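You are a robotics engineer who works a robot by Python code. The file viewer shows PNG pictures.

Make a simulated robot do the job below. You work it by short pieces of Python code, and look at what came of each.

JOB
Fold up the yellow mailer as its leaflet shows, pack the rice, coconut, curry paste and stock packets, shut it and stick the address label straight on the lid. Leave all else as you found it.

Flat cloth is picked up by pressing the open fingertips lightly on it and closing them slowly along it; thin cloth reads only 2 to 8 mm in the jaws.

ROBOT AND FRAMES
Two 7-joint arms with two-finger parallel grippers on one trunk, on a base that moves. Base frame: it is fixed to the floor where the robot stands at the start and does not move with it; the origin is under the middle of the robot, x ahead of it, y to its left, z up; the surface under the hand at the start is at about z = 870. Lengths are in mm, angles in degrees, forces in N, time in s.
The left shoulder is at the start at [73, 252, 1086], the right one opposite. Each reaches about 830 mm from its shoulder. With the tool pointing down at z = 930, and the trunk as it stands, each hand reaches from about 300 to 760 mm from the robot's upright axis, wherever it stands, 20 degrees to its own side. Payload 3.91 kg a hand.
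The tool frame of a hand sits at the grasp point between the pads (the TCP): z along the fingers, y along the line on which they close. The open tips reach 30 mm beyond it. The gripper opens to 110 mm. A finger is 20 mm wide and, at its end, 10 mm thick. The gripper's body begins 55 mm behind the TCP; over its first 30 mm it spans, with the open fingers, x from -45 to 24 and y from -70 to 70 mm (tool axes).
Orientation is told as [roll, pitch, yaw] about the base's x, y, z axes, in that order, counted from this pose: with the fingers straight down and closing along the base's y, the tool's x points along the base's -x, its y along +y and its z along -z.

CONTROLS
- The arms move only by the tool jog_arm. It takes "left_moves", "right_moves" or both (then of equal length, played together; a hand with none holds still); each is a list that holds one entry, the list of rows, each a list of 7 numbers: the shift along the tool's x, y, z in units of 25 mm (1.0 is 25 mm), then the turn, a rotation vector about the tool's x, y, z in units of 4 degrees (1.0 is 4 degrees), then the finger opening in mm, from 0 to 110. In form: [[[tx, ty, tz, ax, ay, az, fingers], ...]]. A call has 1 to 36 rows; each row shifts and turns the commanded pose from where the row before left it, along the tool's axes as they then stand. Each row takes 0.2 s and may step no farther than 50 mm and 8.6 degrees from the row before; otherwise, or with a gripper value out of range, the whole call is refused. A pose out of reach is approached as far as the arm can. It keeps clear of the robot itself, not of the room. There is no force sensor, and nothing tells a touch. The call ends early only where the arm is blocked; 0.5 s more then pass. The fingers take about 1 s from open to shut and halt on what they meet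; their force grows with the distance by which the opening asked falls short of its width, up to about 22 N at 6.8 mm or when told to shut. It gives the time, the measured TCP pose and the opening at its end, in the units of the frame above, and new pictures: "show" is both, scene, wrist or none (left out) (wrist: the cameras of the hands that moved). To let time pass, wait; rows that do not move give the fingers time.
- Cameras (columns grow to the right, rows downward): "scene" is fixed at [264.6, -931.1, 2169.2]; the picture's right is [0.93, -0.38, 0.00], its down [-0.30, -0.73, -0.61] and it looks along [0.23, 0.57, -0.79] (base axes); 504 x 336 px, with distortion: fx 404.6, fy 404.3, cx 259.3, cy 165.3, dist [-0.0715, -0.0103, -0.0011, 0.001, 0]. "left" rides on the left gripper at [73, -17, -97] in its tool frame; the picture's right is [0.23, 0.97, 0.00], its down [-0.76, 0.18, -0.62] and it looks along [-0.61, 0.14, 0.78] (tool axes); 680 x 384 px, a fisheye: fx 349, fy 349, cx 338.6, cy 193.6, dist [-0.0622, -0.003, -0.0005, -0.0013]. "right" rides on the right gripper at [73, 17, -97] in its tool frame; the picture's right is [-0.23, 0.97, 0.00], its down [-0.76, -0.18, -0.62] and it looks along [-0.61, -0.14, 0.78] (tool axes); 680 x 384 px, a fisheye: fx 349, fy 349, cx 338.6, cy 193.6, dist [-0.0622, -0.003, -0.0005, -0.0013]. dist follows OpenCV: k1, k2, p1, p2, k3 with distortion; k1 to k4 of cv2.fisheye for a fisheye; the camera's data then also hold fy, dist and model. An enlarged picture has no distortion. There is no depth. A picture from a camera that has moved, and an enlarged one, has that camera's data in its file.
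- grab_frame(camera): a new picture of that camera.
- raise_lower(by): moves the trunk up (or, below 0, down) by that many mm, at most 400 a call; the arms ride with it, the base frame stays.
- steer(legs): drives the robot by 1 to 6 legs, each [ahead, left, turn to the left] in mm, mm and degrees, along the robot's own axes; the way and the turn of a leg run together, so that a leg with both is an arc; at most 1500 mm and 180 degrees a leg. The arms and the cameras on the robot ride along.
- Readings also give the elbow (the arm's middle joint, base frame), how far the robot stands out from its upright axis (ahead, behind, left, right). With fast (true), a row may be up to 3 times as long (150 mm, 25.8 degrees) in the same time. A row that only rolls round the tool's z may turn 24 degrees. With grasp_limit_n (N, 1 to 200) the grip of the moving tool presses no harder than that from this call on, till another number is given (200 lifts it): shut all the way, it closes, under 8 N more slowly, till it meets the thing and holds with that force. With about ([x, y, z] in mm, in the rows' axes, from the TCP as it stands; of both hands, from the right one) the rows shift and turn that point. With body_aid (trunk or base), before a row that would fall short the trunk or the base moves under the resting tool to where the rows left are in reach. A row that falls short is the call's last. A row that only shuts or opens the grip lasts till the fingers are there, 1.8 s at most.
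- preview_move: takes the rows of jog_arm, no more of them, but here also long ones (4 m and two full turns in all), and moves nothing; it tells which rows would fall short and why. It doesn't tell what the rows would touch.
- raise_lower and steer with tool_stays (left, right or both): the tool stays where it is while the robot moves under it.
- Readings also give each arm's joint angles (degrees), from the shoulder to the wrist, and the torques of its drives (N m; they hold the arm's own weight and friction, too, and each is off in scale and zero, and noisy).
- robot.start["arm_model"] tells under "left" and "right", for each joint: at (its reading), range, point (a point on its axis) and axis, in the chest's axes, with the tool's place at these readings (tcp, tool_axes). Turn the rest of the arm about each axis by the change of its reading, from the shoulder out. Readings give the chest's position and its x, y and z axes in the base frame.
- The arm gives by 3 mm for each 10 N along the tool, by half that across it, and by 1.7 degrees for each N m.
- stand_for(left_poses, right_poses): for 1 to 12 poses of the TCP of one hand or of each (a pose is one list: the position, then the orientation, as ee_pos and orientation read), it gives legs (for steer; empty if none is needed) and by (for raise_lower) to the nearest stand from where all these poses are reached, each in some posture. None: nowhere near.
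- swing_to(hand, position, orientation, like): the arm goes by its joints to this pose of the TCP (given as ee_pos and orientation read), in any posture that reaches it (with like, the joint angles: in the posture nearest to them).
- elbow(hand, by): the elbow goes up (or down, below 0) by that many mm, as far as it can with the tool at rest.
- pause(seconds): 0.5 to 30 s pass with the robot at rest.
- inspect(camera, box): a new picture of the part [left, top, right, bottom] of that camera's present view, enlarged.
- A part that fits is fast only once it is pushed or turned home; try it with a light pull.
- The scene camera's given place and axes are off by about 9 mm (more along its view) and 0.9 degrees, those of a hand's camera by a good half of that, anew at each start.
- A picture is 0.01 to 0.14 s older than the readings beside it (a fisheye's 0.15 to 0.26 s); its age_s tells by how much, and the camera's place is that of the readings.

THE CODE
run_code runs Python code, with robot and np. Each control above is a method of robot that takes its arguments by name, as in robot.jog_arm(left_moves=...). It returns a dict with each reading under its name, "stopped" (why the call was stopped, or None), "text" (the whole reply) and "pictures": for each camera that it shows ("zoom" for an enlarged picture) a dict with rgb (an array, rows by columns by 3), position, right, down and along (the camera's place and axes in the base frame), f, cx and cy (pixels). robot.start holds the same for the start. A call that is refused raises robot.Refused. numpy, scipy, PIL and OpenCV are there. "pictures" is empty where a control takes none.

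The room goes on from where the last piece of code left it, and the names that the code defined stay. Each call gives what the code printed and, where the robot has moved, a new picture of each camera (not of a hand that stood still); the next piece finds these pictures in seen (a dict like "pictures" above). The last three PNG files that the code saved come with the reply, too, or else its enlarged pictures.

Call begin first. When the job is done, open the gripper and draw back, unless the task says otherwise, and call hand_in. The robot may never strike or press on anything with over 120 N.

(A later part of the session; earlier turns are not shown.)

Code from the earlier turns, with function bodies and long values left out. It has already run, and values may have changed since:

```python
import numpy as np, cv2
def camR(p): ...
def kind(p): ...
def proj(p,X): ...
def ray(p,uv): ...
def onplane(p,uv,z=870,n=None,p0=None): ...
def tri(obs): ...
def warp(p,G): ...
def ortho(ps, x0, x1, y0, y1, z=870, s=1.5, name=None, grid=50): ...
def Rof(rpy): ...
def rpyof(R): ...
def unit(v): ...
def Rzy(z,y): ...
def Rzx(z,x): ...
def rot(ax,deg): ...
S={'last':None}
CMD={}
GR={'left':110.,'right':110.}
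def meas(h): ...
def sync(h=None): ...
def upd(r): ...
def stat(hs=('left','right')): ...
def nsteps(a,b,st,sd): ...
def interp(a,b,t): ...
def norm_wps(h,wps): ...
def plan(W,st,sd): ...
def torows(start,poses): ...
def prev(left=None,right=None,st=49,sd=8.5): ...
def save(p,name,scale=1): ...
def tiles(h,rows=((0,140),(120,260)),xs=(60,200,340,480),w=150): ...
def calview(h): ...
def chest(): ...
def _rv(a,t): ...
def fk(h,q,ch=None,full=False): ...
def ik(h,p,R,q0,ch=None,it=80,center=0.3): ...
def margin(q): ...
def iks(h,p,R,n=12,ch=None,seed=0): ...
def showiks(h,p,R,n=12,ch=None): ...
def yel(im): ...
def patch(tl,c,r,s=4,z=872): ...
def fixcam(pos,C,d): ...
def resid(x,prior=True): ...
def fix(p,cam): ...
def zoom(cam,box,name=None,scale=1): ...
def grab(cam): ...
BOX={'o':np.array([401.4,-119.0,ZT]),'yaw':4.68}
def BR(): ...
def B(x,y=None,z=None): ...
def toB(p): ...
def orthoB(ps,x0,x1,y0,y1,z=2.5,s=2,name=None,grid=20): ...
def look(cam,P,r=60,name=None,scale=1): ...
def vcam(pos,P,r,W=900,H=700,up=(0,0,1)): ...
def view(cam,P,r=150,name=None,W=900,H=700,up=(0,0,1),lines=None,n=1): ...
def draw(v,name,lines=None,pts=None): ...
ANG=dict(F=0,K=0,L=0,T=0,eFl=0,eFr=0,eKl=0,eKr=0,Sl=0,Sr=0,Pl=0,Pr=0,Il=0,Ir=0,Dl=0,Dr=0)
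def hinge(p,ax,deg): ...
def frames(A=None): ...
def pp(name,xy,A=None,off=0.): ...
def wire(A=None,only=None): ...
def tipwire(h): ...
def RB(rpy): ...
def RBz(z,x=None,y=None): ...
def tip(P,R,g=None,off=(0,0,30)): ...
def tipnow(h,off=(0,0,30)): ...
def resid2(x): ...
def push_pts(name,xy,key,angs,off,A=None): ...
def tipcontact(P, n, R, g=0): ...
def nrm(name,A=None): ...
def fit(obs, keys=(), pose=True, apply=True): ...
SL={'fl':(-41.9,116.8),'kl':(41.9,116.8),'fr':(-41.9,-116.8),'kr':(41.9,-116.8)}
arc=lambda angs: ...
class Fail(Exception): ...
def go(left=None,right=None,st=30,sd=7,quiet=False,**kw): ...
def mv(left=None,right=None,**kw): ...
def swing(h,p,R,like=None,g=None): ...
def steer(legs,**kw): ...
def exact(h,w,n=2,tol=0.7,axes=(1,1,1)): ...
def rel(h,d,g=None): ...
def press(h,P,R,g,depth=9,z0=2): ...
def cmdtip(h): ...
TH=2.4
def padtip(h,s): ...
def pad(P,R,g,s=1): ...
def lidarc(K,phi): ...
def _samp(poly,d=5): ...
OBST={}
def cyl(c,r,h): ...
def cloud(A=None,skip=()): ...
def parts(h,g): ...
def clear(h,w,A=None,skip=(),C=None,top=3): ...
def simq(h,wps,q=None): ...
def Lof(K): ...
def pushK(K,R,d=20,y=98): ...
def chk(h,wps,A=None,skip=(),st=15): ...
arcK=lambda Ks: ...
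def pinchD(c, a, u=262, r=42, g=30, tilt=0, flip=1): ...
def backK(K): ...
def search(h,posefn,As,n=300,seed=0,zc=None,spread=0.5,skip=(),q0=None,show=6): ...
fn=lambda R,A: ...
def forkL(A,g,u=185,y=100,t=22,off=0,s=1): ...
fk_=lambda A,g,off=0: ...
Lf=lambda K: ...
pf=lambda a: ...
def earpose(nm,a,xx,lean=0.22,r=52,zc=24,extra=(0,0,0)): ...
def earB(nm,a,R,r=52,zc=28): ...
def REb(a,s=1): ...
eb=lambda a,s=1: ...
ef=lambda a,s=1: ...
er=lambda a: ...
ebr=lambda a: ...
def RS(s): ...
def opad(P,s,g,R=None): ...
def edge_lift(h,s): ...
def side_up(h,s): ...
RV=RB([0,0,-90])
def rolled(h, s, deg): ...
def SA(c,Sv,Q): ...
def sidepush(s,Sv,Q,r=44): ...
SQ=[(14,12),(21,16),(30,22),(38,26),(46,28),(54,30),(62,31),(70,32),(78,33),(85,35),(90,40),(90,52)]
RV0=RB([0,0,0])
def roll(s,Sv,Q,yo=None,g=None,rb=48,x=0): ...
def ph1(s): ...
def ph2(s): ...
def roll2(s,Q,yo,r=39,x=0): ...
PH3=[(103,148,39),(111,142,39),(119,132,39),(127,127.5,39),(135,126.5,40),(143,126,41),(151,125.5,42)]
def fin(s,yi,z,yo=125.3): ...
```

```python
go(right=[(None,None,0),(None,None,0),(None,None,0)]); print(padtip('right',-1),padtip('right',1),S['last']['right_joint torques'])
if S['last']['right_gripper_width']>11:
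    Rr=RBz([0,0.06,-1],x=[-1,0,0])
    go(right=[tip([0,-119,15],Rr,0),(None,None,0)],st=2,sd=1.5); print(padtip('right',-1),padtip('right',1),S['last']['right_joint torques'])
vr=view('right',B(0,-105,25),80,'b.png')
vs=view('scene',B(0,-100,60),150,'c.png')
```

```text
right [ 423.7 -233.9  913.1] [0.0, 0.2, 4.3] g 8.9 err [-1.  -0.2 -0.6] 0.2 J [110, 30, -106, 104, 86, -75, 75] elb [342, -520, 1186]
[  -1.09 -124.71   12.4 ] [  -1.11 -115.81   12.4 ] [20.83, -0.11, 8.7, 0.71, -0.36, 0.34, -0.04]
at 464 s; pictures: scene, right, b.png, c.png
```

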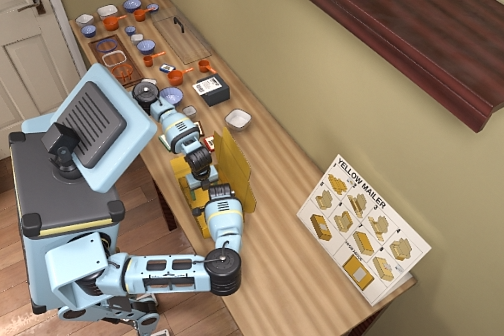

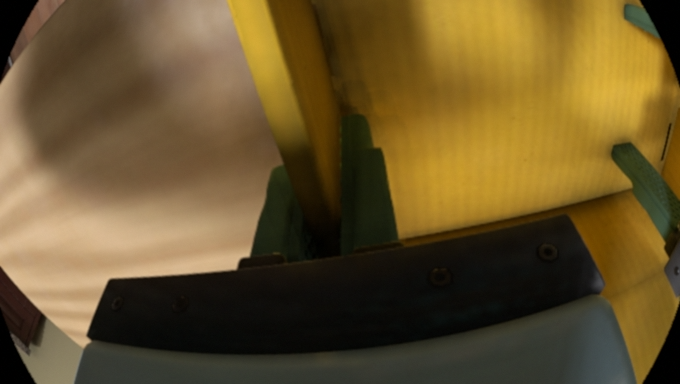

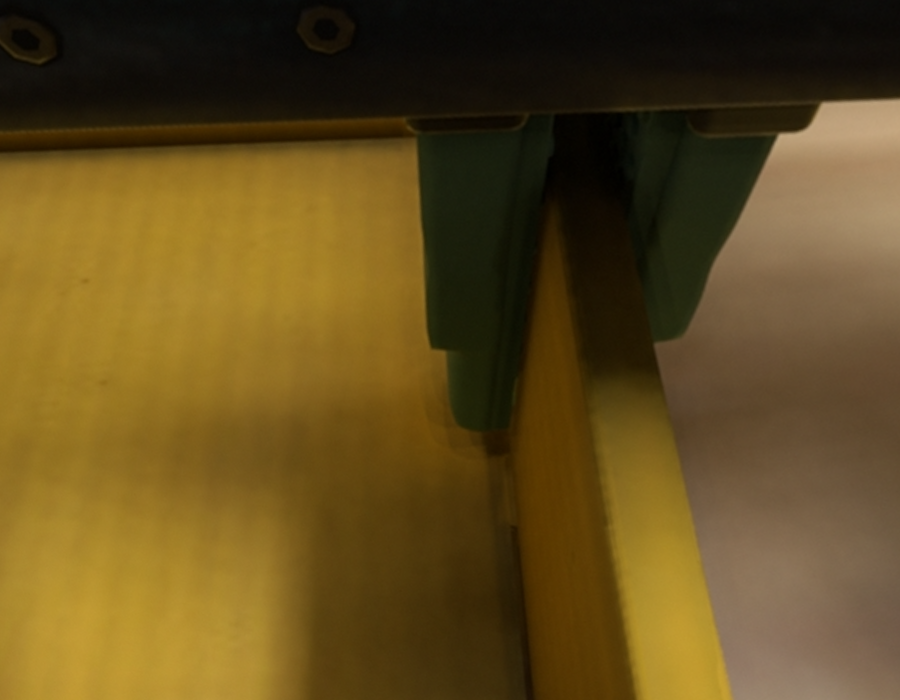

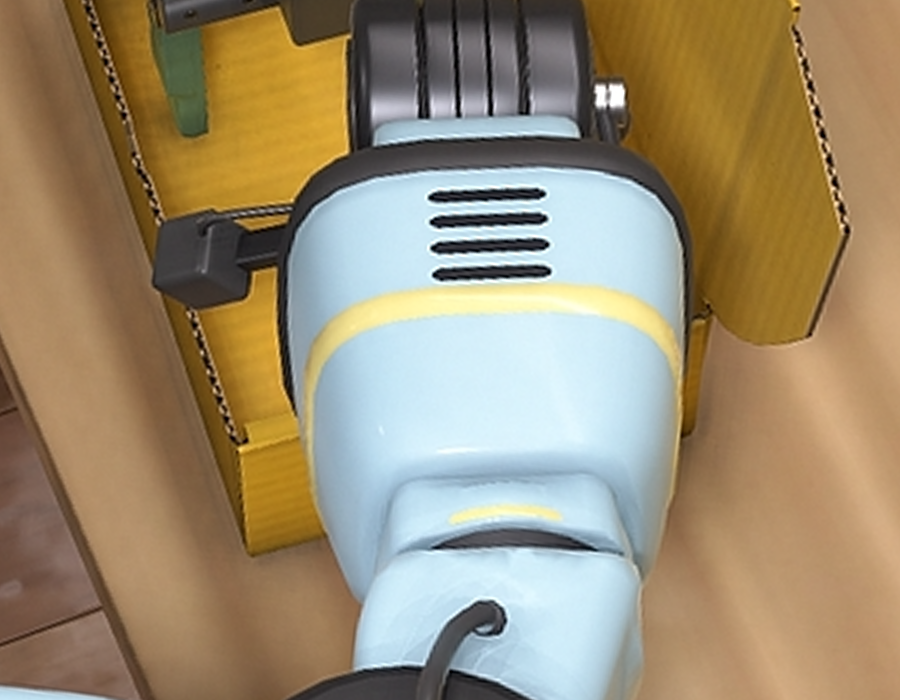

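```python
upd(robot.pause(seconds=2))
GR['right']=9
go(right=[(None,None,14),(None,None,20),(None,None,32)])
vr=view('right',B(-10,-110,20),80,'a.png')
ANG.update(Sr=90,Pr=90,Ir=90,eKr=90,eFr=90,K=88,F=89)
go(right=[rel('right',[0,0,85])],st=15)
mv(right=[tip([5,-75,105],RBz([0,-0.35,-1],x=[-1,0,0]),100)],st=15)
vr=view('right',B(0,-116,25),100,'b.png',lines=wire(only=['base']))
vs=view('scene',B(0,-60,60),200,'c.png',lines=wire())
```

```text
right [ 423.2 -235.   915.1] [-0.1, -0.2, 4.3] g 31.7 err [-1.5 -1.3  1.4] 0.2 J [110, 30, -106, 104, 86, -75, 75] elb [342, -520, 1186]
right [ 424.1 -232.2  999.6] [-0.1, -0.2, 4.3] g 31.7 err [-0.6  1.5  0.9] 0.2 J [118, 31, -100, 106, 95, -82, 74] elb [333, -528, 1226]
Traceback (most recent call last):
  File "code83", line 7, in <module>
    mv(right=[tip([5,-75,105],RBz([0,-0.35,-1],x=[-1,0,0]),100)],st=15)
    ~~^^^^^^^^^^^^^^^^^^^^^^^^^^^^^^^^^^^^^^^^^^^^^^^^^^^^^^^^^^^^^^^^^
  File "code28", line 20, in mv
    if 'every row' not in t: raise Fail('NOT MOVED: '+t)
                             ^^^^^^^^^^^^^^^^^^^^^^^^^^^
Fail: NOT MOVED: right hand would fall short: row 3 (row 3: the arm would meet the other arm; short by 6.0 mm and 2.0 degrees; the last pose is in reach with the trunk moved by -50.0 mm; with body_aid the robot looks for a place from which the rows are in reach)
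at 469 s; pictures: scene, right, a.png
```

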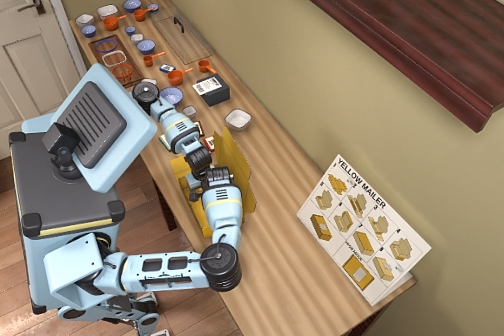

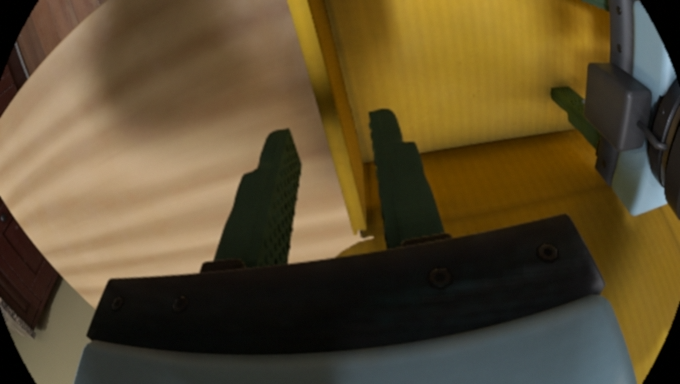

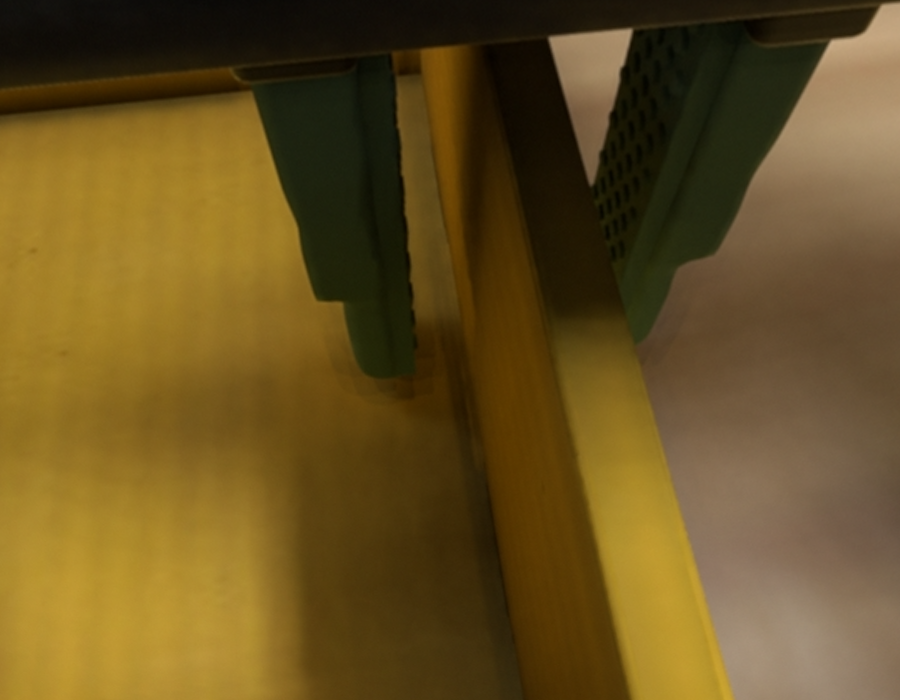

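```python
mv(right=[tip([0,-119,90],RV0,0)],st=10)
for z in (80,77,74,71):
    go(right=[tip([0,-119,z],RV0,0)],st=4,quiet=True); print(z,tipnow('right'),S['last']['right_joint torques'][:4])
mv(right=[tip([0,-119,100],RV0,0),tip([-30,-230,130],RV0,0)],st=20)
go(left=[rel('left',[0,0,25])],st=10)
Ro=RBz([0,-0.25,-1],x=[0,1,0])
path=[tip([-3,55,100],RV,80),tip([-5,10,100],Ro,110)]
if chk('left',path)>2: mv(left=path,st=20)
vl=view('left',B(0,-116,30),100,'b.png',lines=wire(only=['base']))
vs=view('scene',B(0,-60,60),200,'c.png',lines=wire())
```

```text
right [ 424.4 -231.7  990.9] [-0.1, -0.2, 4.3] g 0.0 err [-0.2  0.9  0.2] 0.2 J [117, 31, -101, 106, 94, -81, 75] elb [336, -526, 1223]
80 [  -1.66 -118.55   79.8 ] [18.78, -0.8, 8.01, 0.47]
77 [  -2.03 -118.12   77.6 ] [18.42, -0.77, 7.9, 0.52]
74 [  -0.03 -118.11   75.8 ] [16.9, -0.06, 6.94, -0.01]
71 [  -1.54 -118.2    75.5 ] [14.79, -0.77, 4.88, -0.08]
right [ 403.2 -343.1 1032.7] [0.0, -0.3, 4.3] g 0.0 err [0.4 2.4 2. ] 0.3 J [122, 51, -100, 118, 96, -86, 66] elb [274, -624, 1238]
left [406.2 -58.8 917.8] [0.1, 0.2, -85.7] g 79.8 err [-2.7  0.5  0.1] 0.2 J [108, 22, -103, 100, 86, -77, -11] elb [298, 224, 1180]
chk left 9 [(22.3, 'fin-', 'F', 0), (22.5, 'body', 'L', 0), (22.8, 'fin+', 'L', 8), (23.4, 'tip+', 'L', 8), (25.0, 'tip-', 'F', 8), (28.4, 'tip+', 'base', 0)]
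left [407.2 -95.  999.2] [0.2, -13.8, -85.7] g 110.3 err [-2.4  2.  -0.6] 0.3 J [110, 25, -93, 104, 92, -74, -12] elb [293, 238, 1198]
at 478 s; pictures: scene, right, left, b.png, c.png
```

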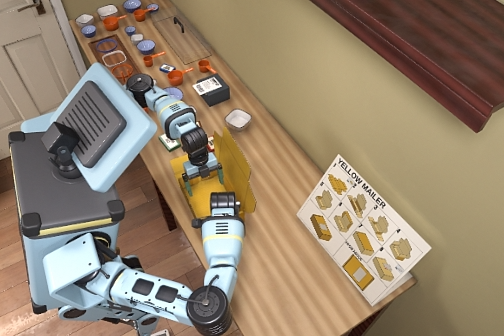

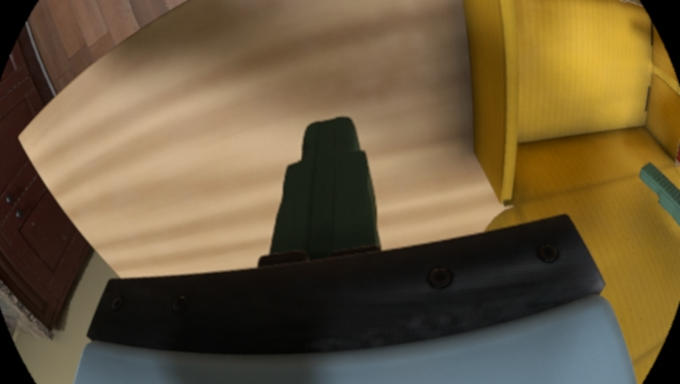

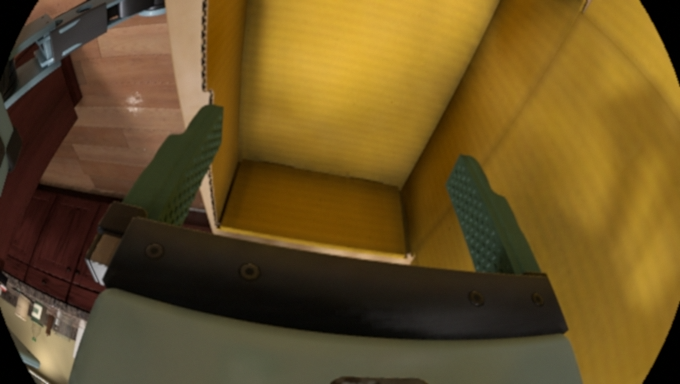

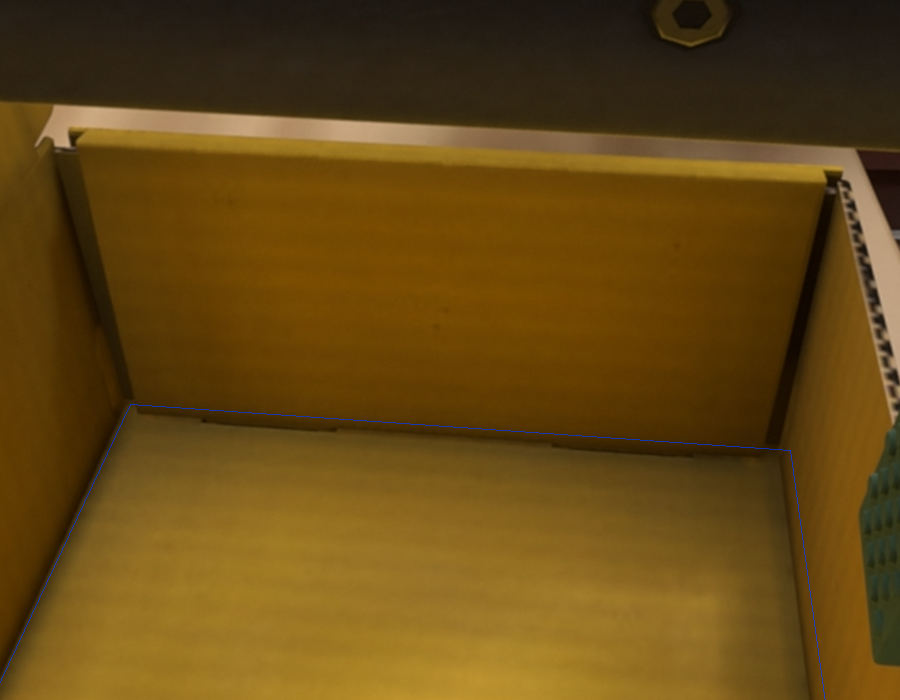

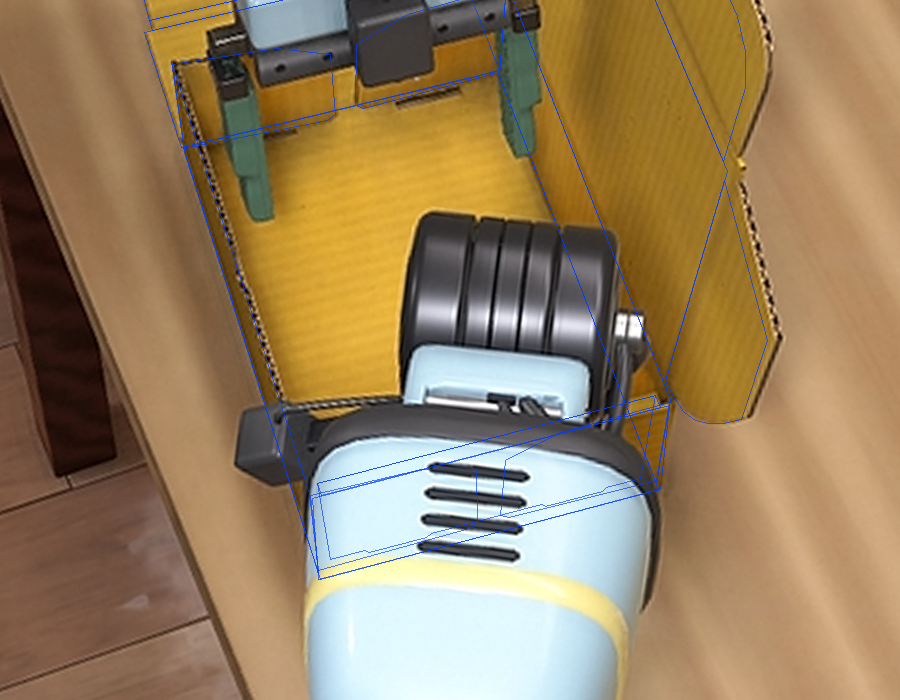

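```python
ANG.update(K=86.5)
path=[tip([-5,55,120],RV,110),([380,200,1030],Rof([0,12,-10]),110)]
if chk('left',path)>5: mv(left=path,st=25)
upd(robot.pause(seconds=0.5))
pa=view('left',[430,230,885],170,'a.png',up=[1,0,0],W=1000,H=900,n=2)
mv(left=[([470,260,1040],Rof([0,15,-30]),110)]); upd(robot.pause(seconds=0.5))
pb=view('left',[430,230,885],170,'b.png',up=[1,0,0],W=1000,H=900,n=2)
pc=view('scene',[430,230,885],150,'c.png',W=1000,H=800)
```

```text
chk left 21 [(26.8, 'tip+', 'L', 0), (27.0, 'fin+', 'L', 0), (30.7, 'fin+', 'Dl', 6), (31.6, 'body', 'L', 6), (31.6, 'tip+', 'Dl', 5), (31.8, 'body', 'Dl', 6)]
left [ 380.   201.7 1030.1] [0.1, 12.0, -10.0] g 110.3 err [0.  1.7 0.1] 0.1 J [123, 56, -103, 104, 103, -96, 32] elb [172, 379, 1234]
left [ 470.3  261.6 1043.2] [0.0, 14.9, -30.0] g 110.3 err [0.3 1.6 3.2] 0.1 J [122, 46, -104, 76, 98, -102, -6] elb [218, 337, 1238]
at 484 s; pictures: scene, left, a.png, b.png, c.png
```

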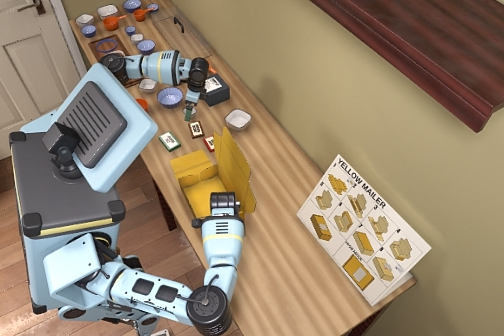

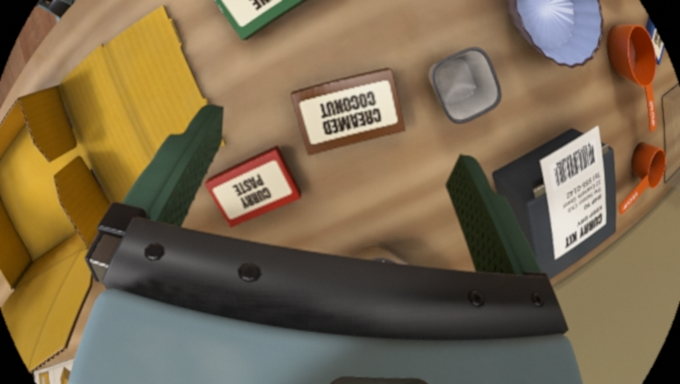

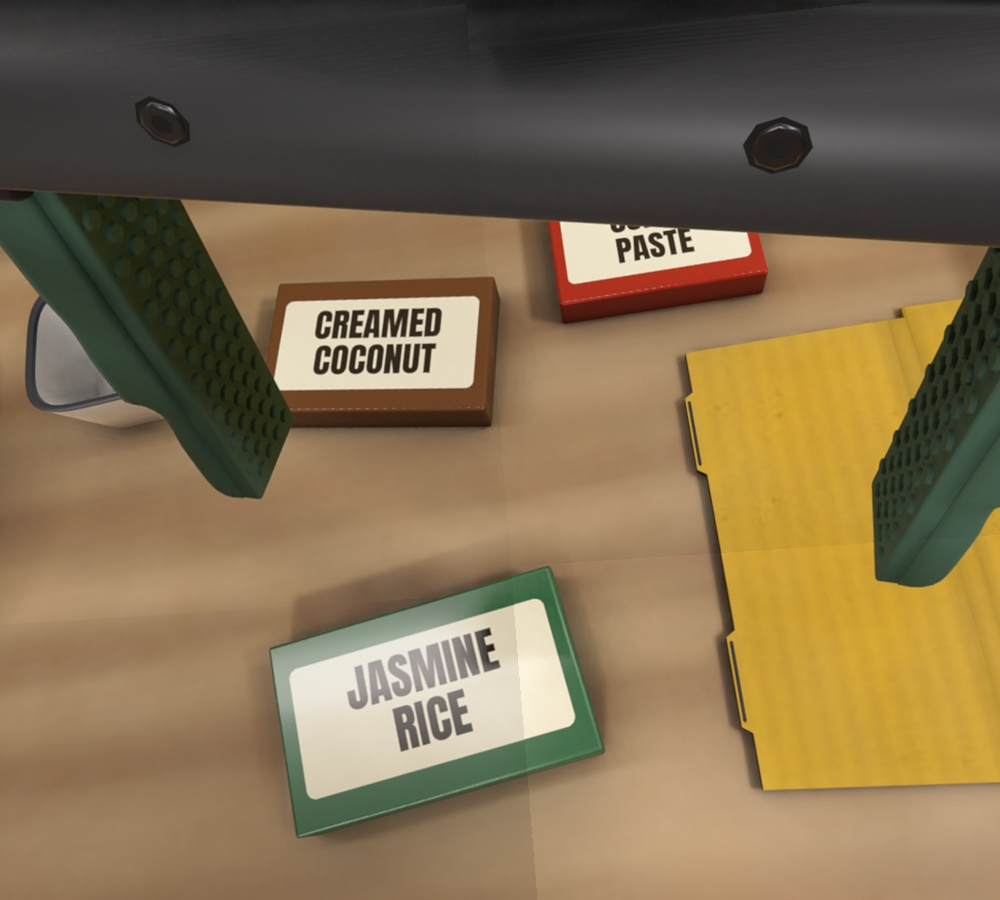

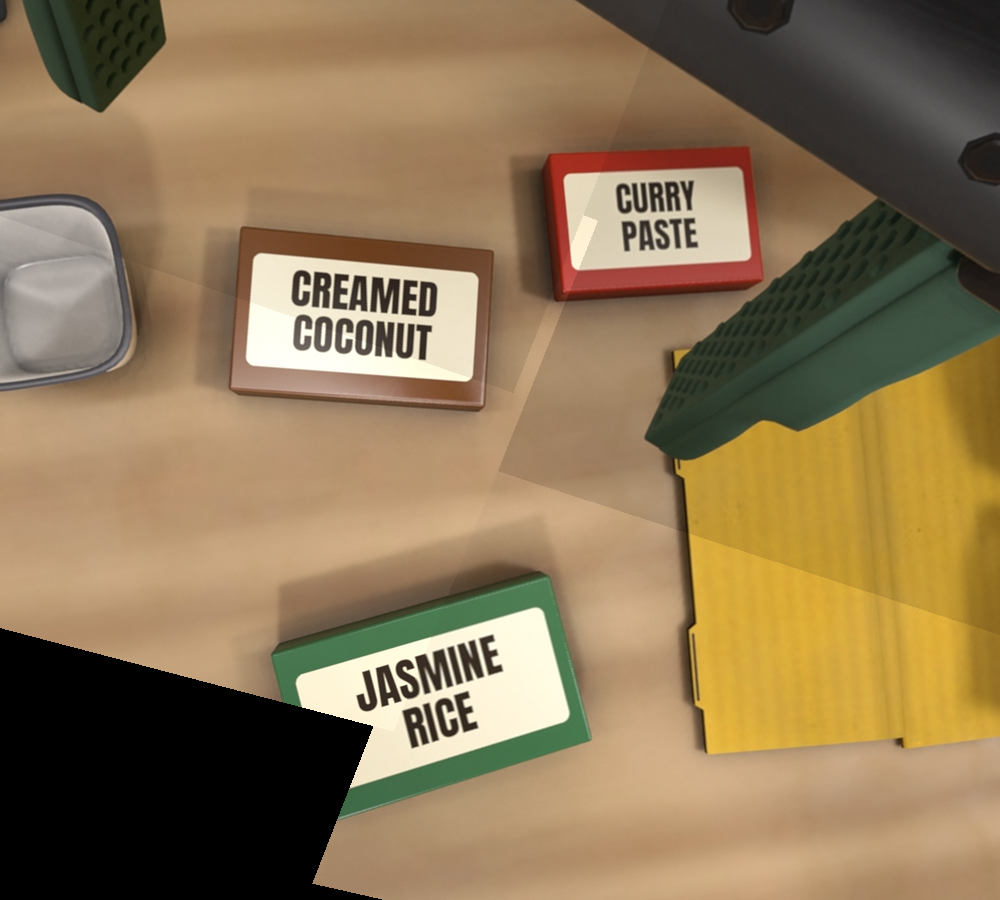

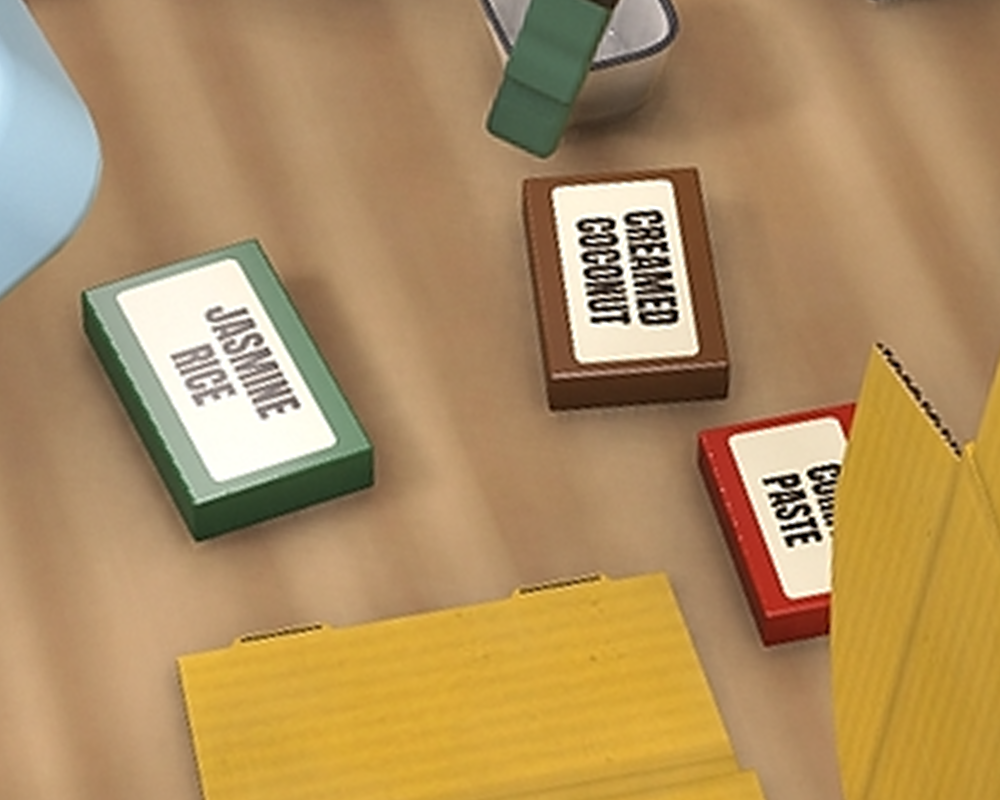

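```python
PK={}
def packet(nm,corners,zfix=None):
    Ps=[tri(o)[0] for o in corners if len(o)>1]; z=np.mean([p[2] for p in Ps]) if zfix is None else zfix
    C=np.array([np.mean([onplane(v,uv,z) for v,uv in o if np.linalg.norm(v['position']-[430,230,885])<900] or [onplane(o[0][0],o[0][1],z)],0) for o in corners])
    c=C.mean(0); e=((C[1]-C[0])+(C[2]-C[3]))/2; f=((C[0]-C[3])+(C[1]-C[2]))/2
    PK[nm]=dict(c=c,L=np.linalg.norm(e),W=np.linalg.norm(f),H=z-870.7,yaw=np.degrees(np.arctan2(e[0],-e[1])),C=C); print(nm,[round(p[2],1) for p in Ps],c,{k:round(float(PK[nm][k]),1) for k in ('L','W','H','yaw')},'box',toB(c))
    OBST[nm]=np.array([C[0]+a*(C[1]-C[0])+b*(C[3]-C[0]) for a in np.linspace(0,1,18) for b in np.linspace(0,1,11)])
# order: far-left, far-right, near-right, near-left
packet('rice',[[(pa,(270,648)),(pb,(273,655)),(pc,(258,239))],[(pa,(550,567)),(pb,(549,577)),(pc,(372,447))],[(pa,(605,751)),(pb,(591,740)),(pc,(196,503))],[(pa,(297,837)),(pc,(83,291))]])
packet('coco',[[(pa,(279,284)),(pb,(241,227)),(pc,(697,168))],[(pa,(494,277)),(pb,(493,251)),(pc,(728,362))],[(pa,(486,409)),(pb,(484,406)),(pc,(548,375))],[(pb,(230,389)),(pc,(524,178))]])
packet('curry',[[(pb,(550,154))],[(pb,(750,147))],[(pa,(767,269)),(pb,(763,278))],[(pa,(560,304)),(pb,(564,291)),(pc,(698,435))]])
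fit([(pa,(687,352),'Il',(73,274),1),(pa,(763,789),'Il',(-73,274),1),(pb,(707,752),'Il',(-73,274),1),(pb,(903,746),'Sl',(-80.5,197),1),(pa,(901,308),'Sl',(80.5,197),1),(vs,(428,96),'base',SL['kl'],1)],apply=False)
```

```text
rice [np.float64(890.0), np.float64(888.8), np.float64(889.2), np.float64(890.6)] [348.71 251.42 889.67] {'L': 92.6, 'W': 56.2, 'H': 19.0, 'yaw': 14.5} box [-40.24 369.25  18.97]
coco [np.float64(885.2), np.float64(886.6), np.float64(887.2), np.float64(887.8)] [473.71 275.49 886.72] {'L': 83.6, 'W': 53.6, 'H': 16.0, 'yaw': -3.1} box [ 86.19 384.1   16.02]
curry [np.float64(886.5), np.float64(884.3)] [512.89 173.54 885.42] {'L': 73.6, 'W': 47.9, 'H': 14.7, 'yaw': 5.5} box [117.79 279.55  14.72]
pose [ 415.77 -114.22  870.7 ] 4.25 d [-0.11 -0.32  0.05] {} res [0.9 0.4 0.9 0.4 0.9 0.7]
at 484 s; pictures: none, as the robot has not moved
```

```python
RVr=RB([0,0,90]); Rm=RBz(-np.array((0.0,0.76,0.65)),x=(0,0,1))
path=[tip([10,300,120],Rm,0),tip([10,298,40],Rm,0)]
if chk('left',path)>3: mv(left=path,st=22)
path=[tip([-70,-150,130],RVr,30),tip([-81,35,105],RVr,30)]
if chk('right',path)>3: mv(right=path,st=22)
exact('right',tip([-79.8,35,25],RVr,16))
go(right=[(None,None,0)]); go(right=[(None,None,0)])
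PH={'right':CMD['right']}
mv(right=[rolled('right',1,d) for d in (2,4,6)],st=6)
vl=view('left',B(0,220,20),130,'b.png',lines=wire())
vs=view('scene',B(0,90,40),260,'c.png',lines=wire())
```

```text
chk left 28 [(26.4, 'tip+', 'rice', 27), (29.7, 'tip-', 'rice', 27), (31.8, 'fin+', 'rice', 27), (34.9, 'fin-', 'rice', 27), (44.3, 'block', 'rice', 27), (49.2, 'fin-', 'coco', 27)]
left [403.8 206.5 929.9] [-0.4, 49.3, 93.5] g 0.0 err [ 1.4 -0.3 -0.3] 0.5 J [104, 68, -106, 90, 142, -60, 86] elb [109, 410, 1167]
chk right 28 [(33.4, 'tip-', 'F', 27), (33.6, 'tip+', 'F', 27), (48.3, 'tip-', 'Ir', 17), (48.3, 'tip-', 'Pr', 17), (50.3, 'tip-', 'Sr', 16), (57.7, 'tip+', 'Sr', 13)]
right [ 333.1  -85.6 1005.3] [-0.2, 0.0, 94.0] g 30.4 err [ 0.6 -0.7 -0.4] 0.3 J [117, 8, -96, 105, 95, -84, 7] elb [360, -394, 1226]
right tip [-79.48  36.97  23.2 ] err [ 0.06  2.03 -1.8 ]
right [333.9 -82.7 923.9] [-0.3, 0.1, 93.9] g 2.7 err [ 1.9  2.4 -0.6] 0.4 J [110, 6, -103, 102, 87, -77, 7] elb [362, -383, 1184]
right [333.9 -82.7 923.9] [-0.3, 0.1, 94.0] g 2.7 err [ 1.9  2.4 -0.6] 0.4 J [110, 6, -103, 102, 87, -77, 7] elb [362, -383, 1184]
right [331.8 -91.2 941.6] [0.0, -6.1, 94.2] g 2.7 err [-0.7  0.4  0.8] 0.1 J [110, 12, -101, 107, 86, -74, 7] elb [363, -415, 1189]
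at 499 s; pictures: scene, right, left, b.png, c.png
```

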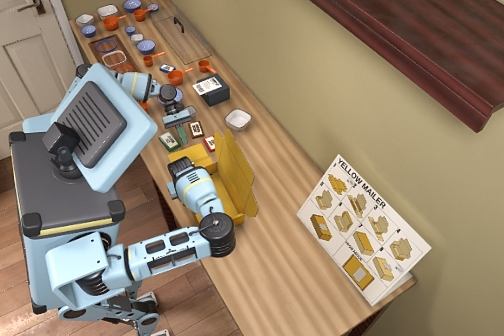

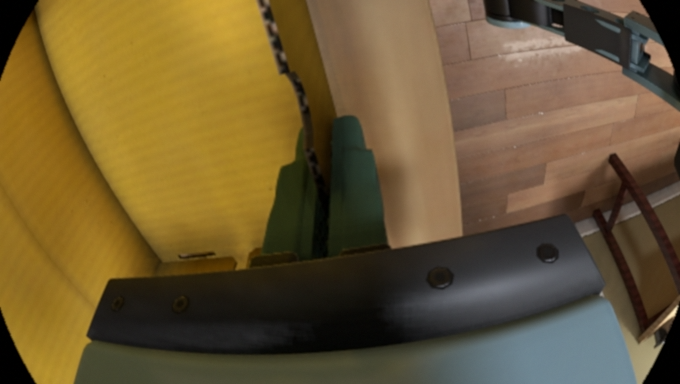

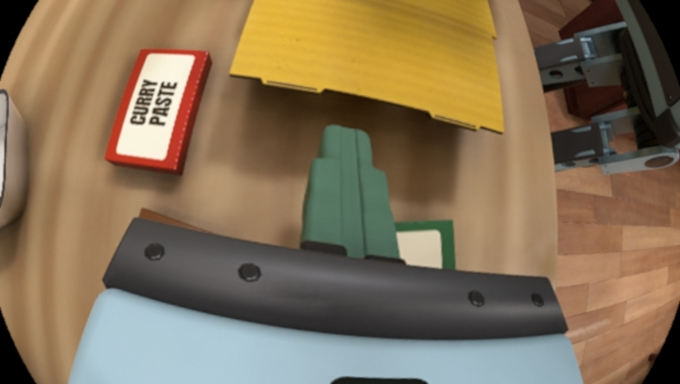

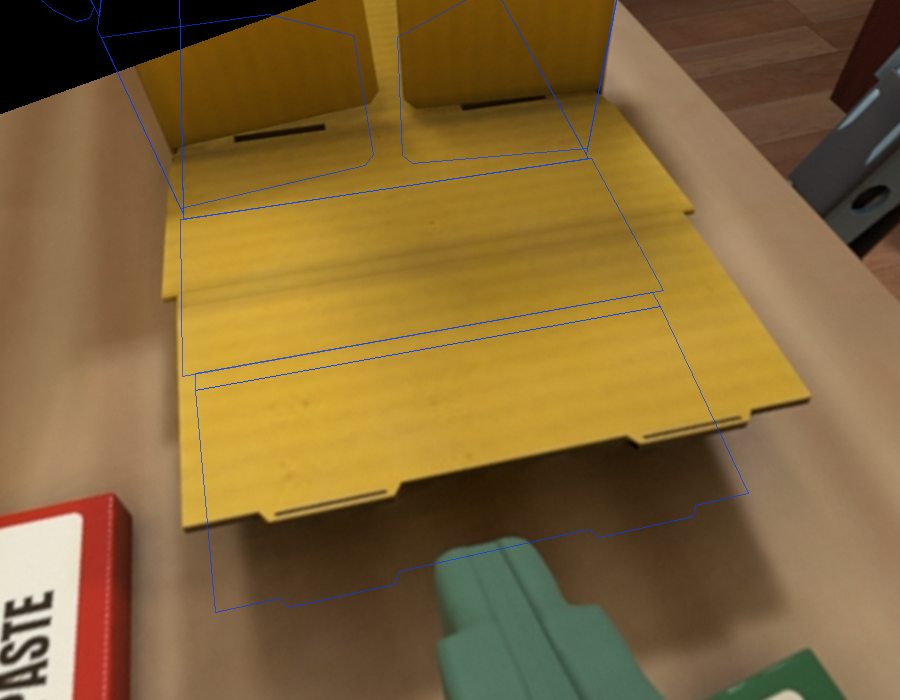

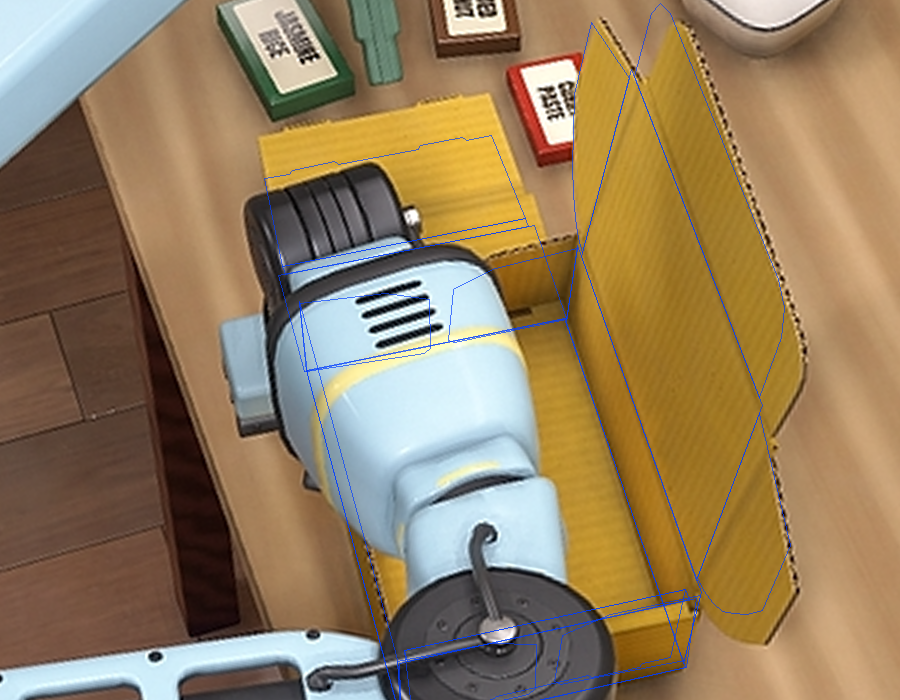

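```python
path=[tip([10,288,14],Rm,0),tip([8,256,10.5],Rm,0)]
print(chk('left',path,skip=['Il','Pl','Sl'])); mv(left=path,st=10)
mv(right=[rolled('right',1,d) for d in (4,2,0)],st=6)
go(right=[(None,None,30)])
mv(right=[tip([-80,35,100],RVr,30),tip([-3,-55,100],RVr,80)],st=22); press('right',[-3,-55],RVr,80,10)
vl=view('left',B(0,190,20),130,'a.png',lines=wire(SA('l',9,8)))
def sidepush(s,Sv,Q,r=44):
    c='l' if s>0 else 'r'; A=SA(c,Sv,Q)
    return tipcontact(pp('I'+c,(6,s*(203.5+r)),A,-TH/2)[0],nrm('I'+c,A),Rm)
mv(left=[sidepush(1,*a) for a in SQ[:7]],st=10)
vs=view('scene',B(0,120,60),170,'c.png',lines=wire(SA('l',62,31)))
vl=view('left',B(20,140,80),130,'b.png',lines=wire(SA('l',62,31)))
```

```text
chk left 5 [(2.9, 'tip+', 'table', 4), (2.9, 'tip-', 'table', 4), (11.3, 'fin+', 'rice', 1), (14.6, 'block', 'rice', 4), (18.3, 'fin-', 'rice', 1), (21.3, 'fin+', 'table', 4)]
2.9
left [402.2 166.3 902. ] [-0.4, 49.2, 93.5] g 0.0 err [-1.2  1.6  1.3] 0.5 J [100, 65, -106, 93, 140, -52, 88] elb [130, 402, 1158]
right [332.4 -83.9 925.3] [-0.1, 0.1, 94.1] g 2.7 err [0.4 1.2 0.8] 0.2 J [110, 6, -103, 103, 86, -77, 7] elb [362, -383, 1187]
right [332.3 -83.8 925.2] [-0.1, 0.1, 94.1] g 29.8 err [0.3 1.3 0.7] 0.2 J [110, 6, -103, 103, 86, -77, 7] elb [362, -383, 1187]
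right [ 415.3 -168.3  999.5] [-0.1, -0.3, 94.2] g 79.8 err [-1.6  0.7 -1.2] 0.3 J [116, 21, -98, 102, 94, -84, -10] elb [355, -469, 1221]
right press tip [ -4.43 -54.32   3.5 ] [10.23, -2.1, 2.42, 0.02, -0.5, 1.28, -0.02]
left [406.1  74.3 997.2] [-0.6, 49.2, 93.4] g 0.0 err [-2.   0.7 -1.8] 0.6 J [113, 61, -106, 106, 134, -47, 111] elb [153, 394, 1196]
at 512 s; pictures: scene, right, left, a.png, c.png, b.png
```

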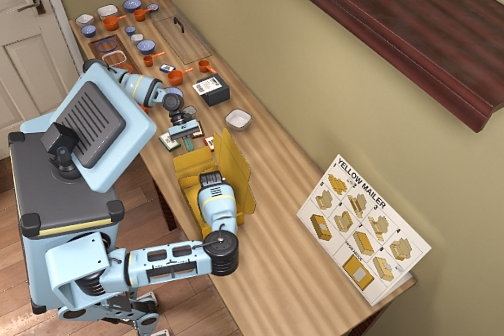

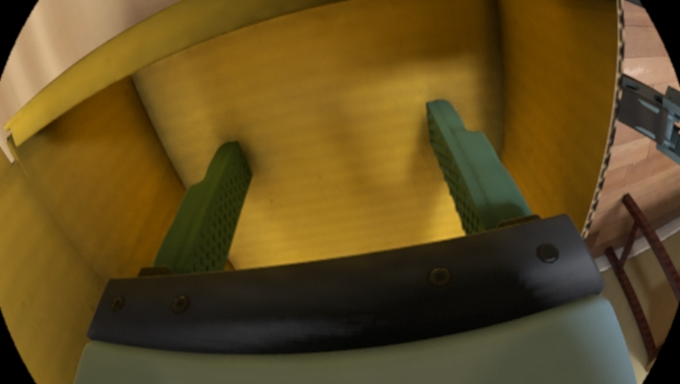

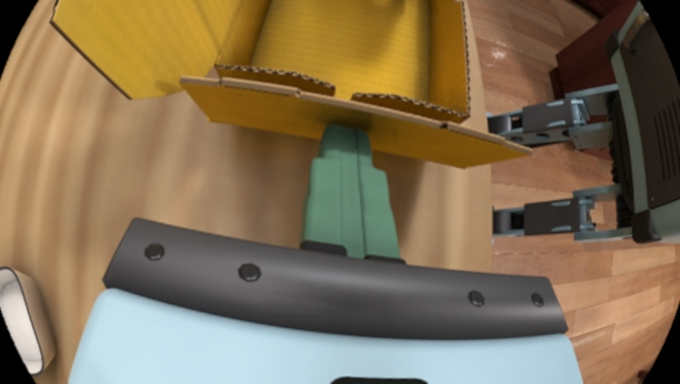

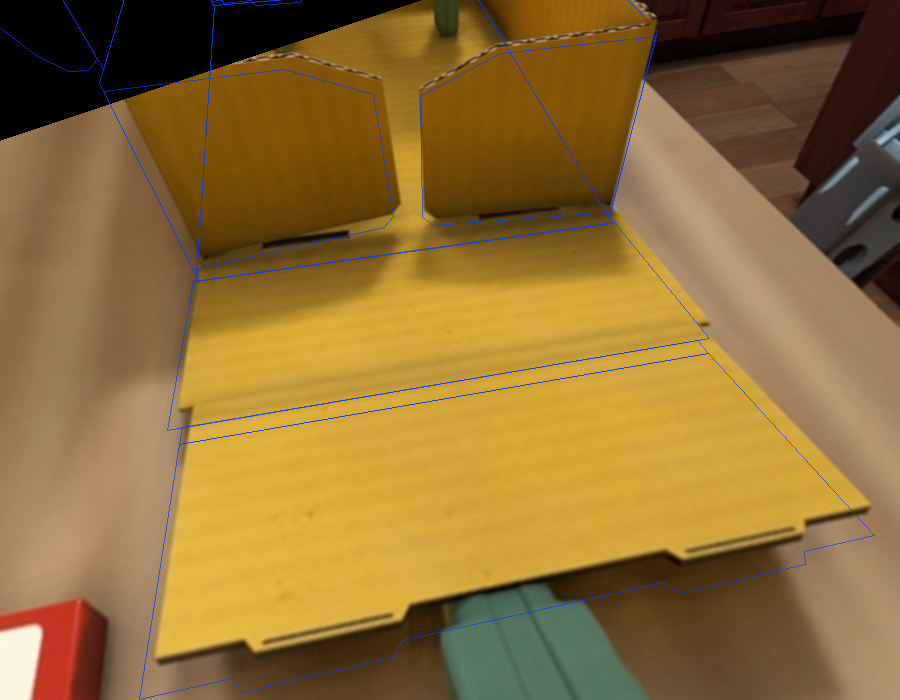

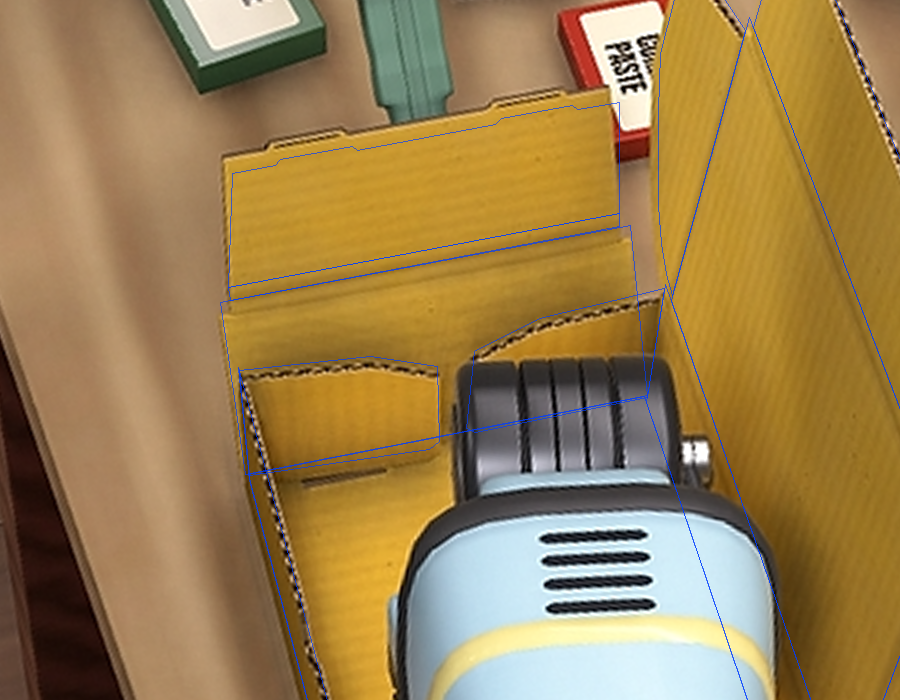

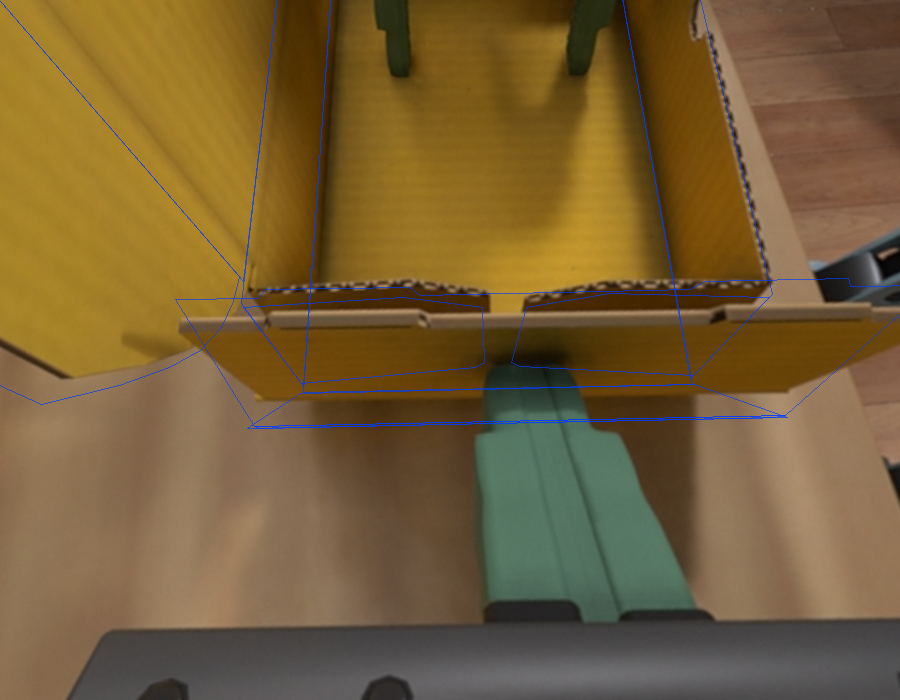

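```python
BOX['o'][:2]+=(BR()@[-1,-3.2,0])[:2]
mv(left=[sidepush(1,*a) for a in SQ[7:]],st=10)
vs=view('scene',B(0,110,60),150,'a.png',lines=wire(SA('l',90,50)))
upd(robot.pause(seconds=4))
mv(left=[sidepush(1,*a) for a in [(90,40),(82,30),(72,22),(62,14),(54,8)]],st=12)
ANG.update(SA('l',65,28))
path=[rel('left',[0,40,15]),tip([0,270,125],RV0,80)]
if chk('left',path)>3: mv(left=path,st=20)
vl=view('left',B(0,150,70),130,'b.png',lines=wire())
vs=view('scene',B(0,110,60),150,'c.png',lines=wire())
```

```text
left [ 411.2  -10.7 1004.7] [-0.5, 49.0, 93.3] g 0.0 err [-2.3  2.8 -1.1] 0.8 J [116, 50, -109, 109, 129, -38, 124] elb [206, 355, 1207]
left [402.4 106.  986.8] [-0.7, 49.1, 93.4] g 0.0 err [-2.5  2.2 -0.3] 0.6 J [111, 64, -105, 104, 135, -51, 106] elb [134, 401, 1188]
chk left 20 [(50.0, 'tip+', 'Il', 0), (50.0, 'tip-', 'Il', 0), (63.5, 'fin-', 'Il', 19), (68.1, 'body', 'Dl', 15), (72.8, 'fin+', 'Il', 0), (80.2, 'body', 'Il', 19)]
left [ 393.   153.2 1025.4] [0.2, -0.3, 4.0] g 79.9 err [-2.3  1.1 -0.3] 0.4 J [127, 55, -106, 112, 97, -84, 55] elb [178, 373, 1243]
at 526 s; pictures: scene, left, a.png, b.png, c.png
```

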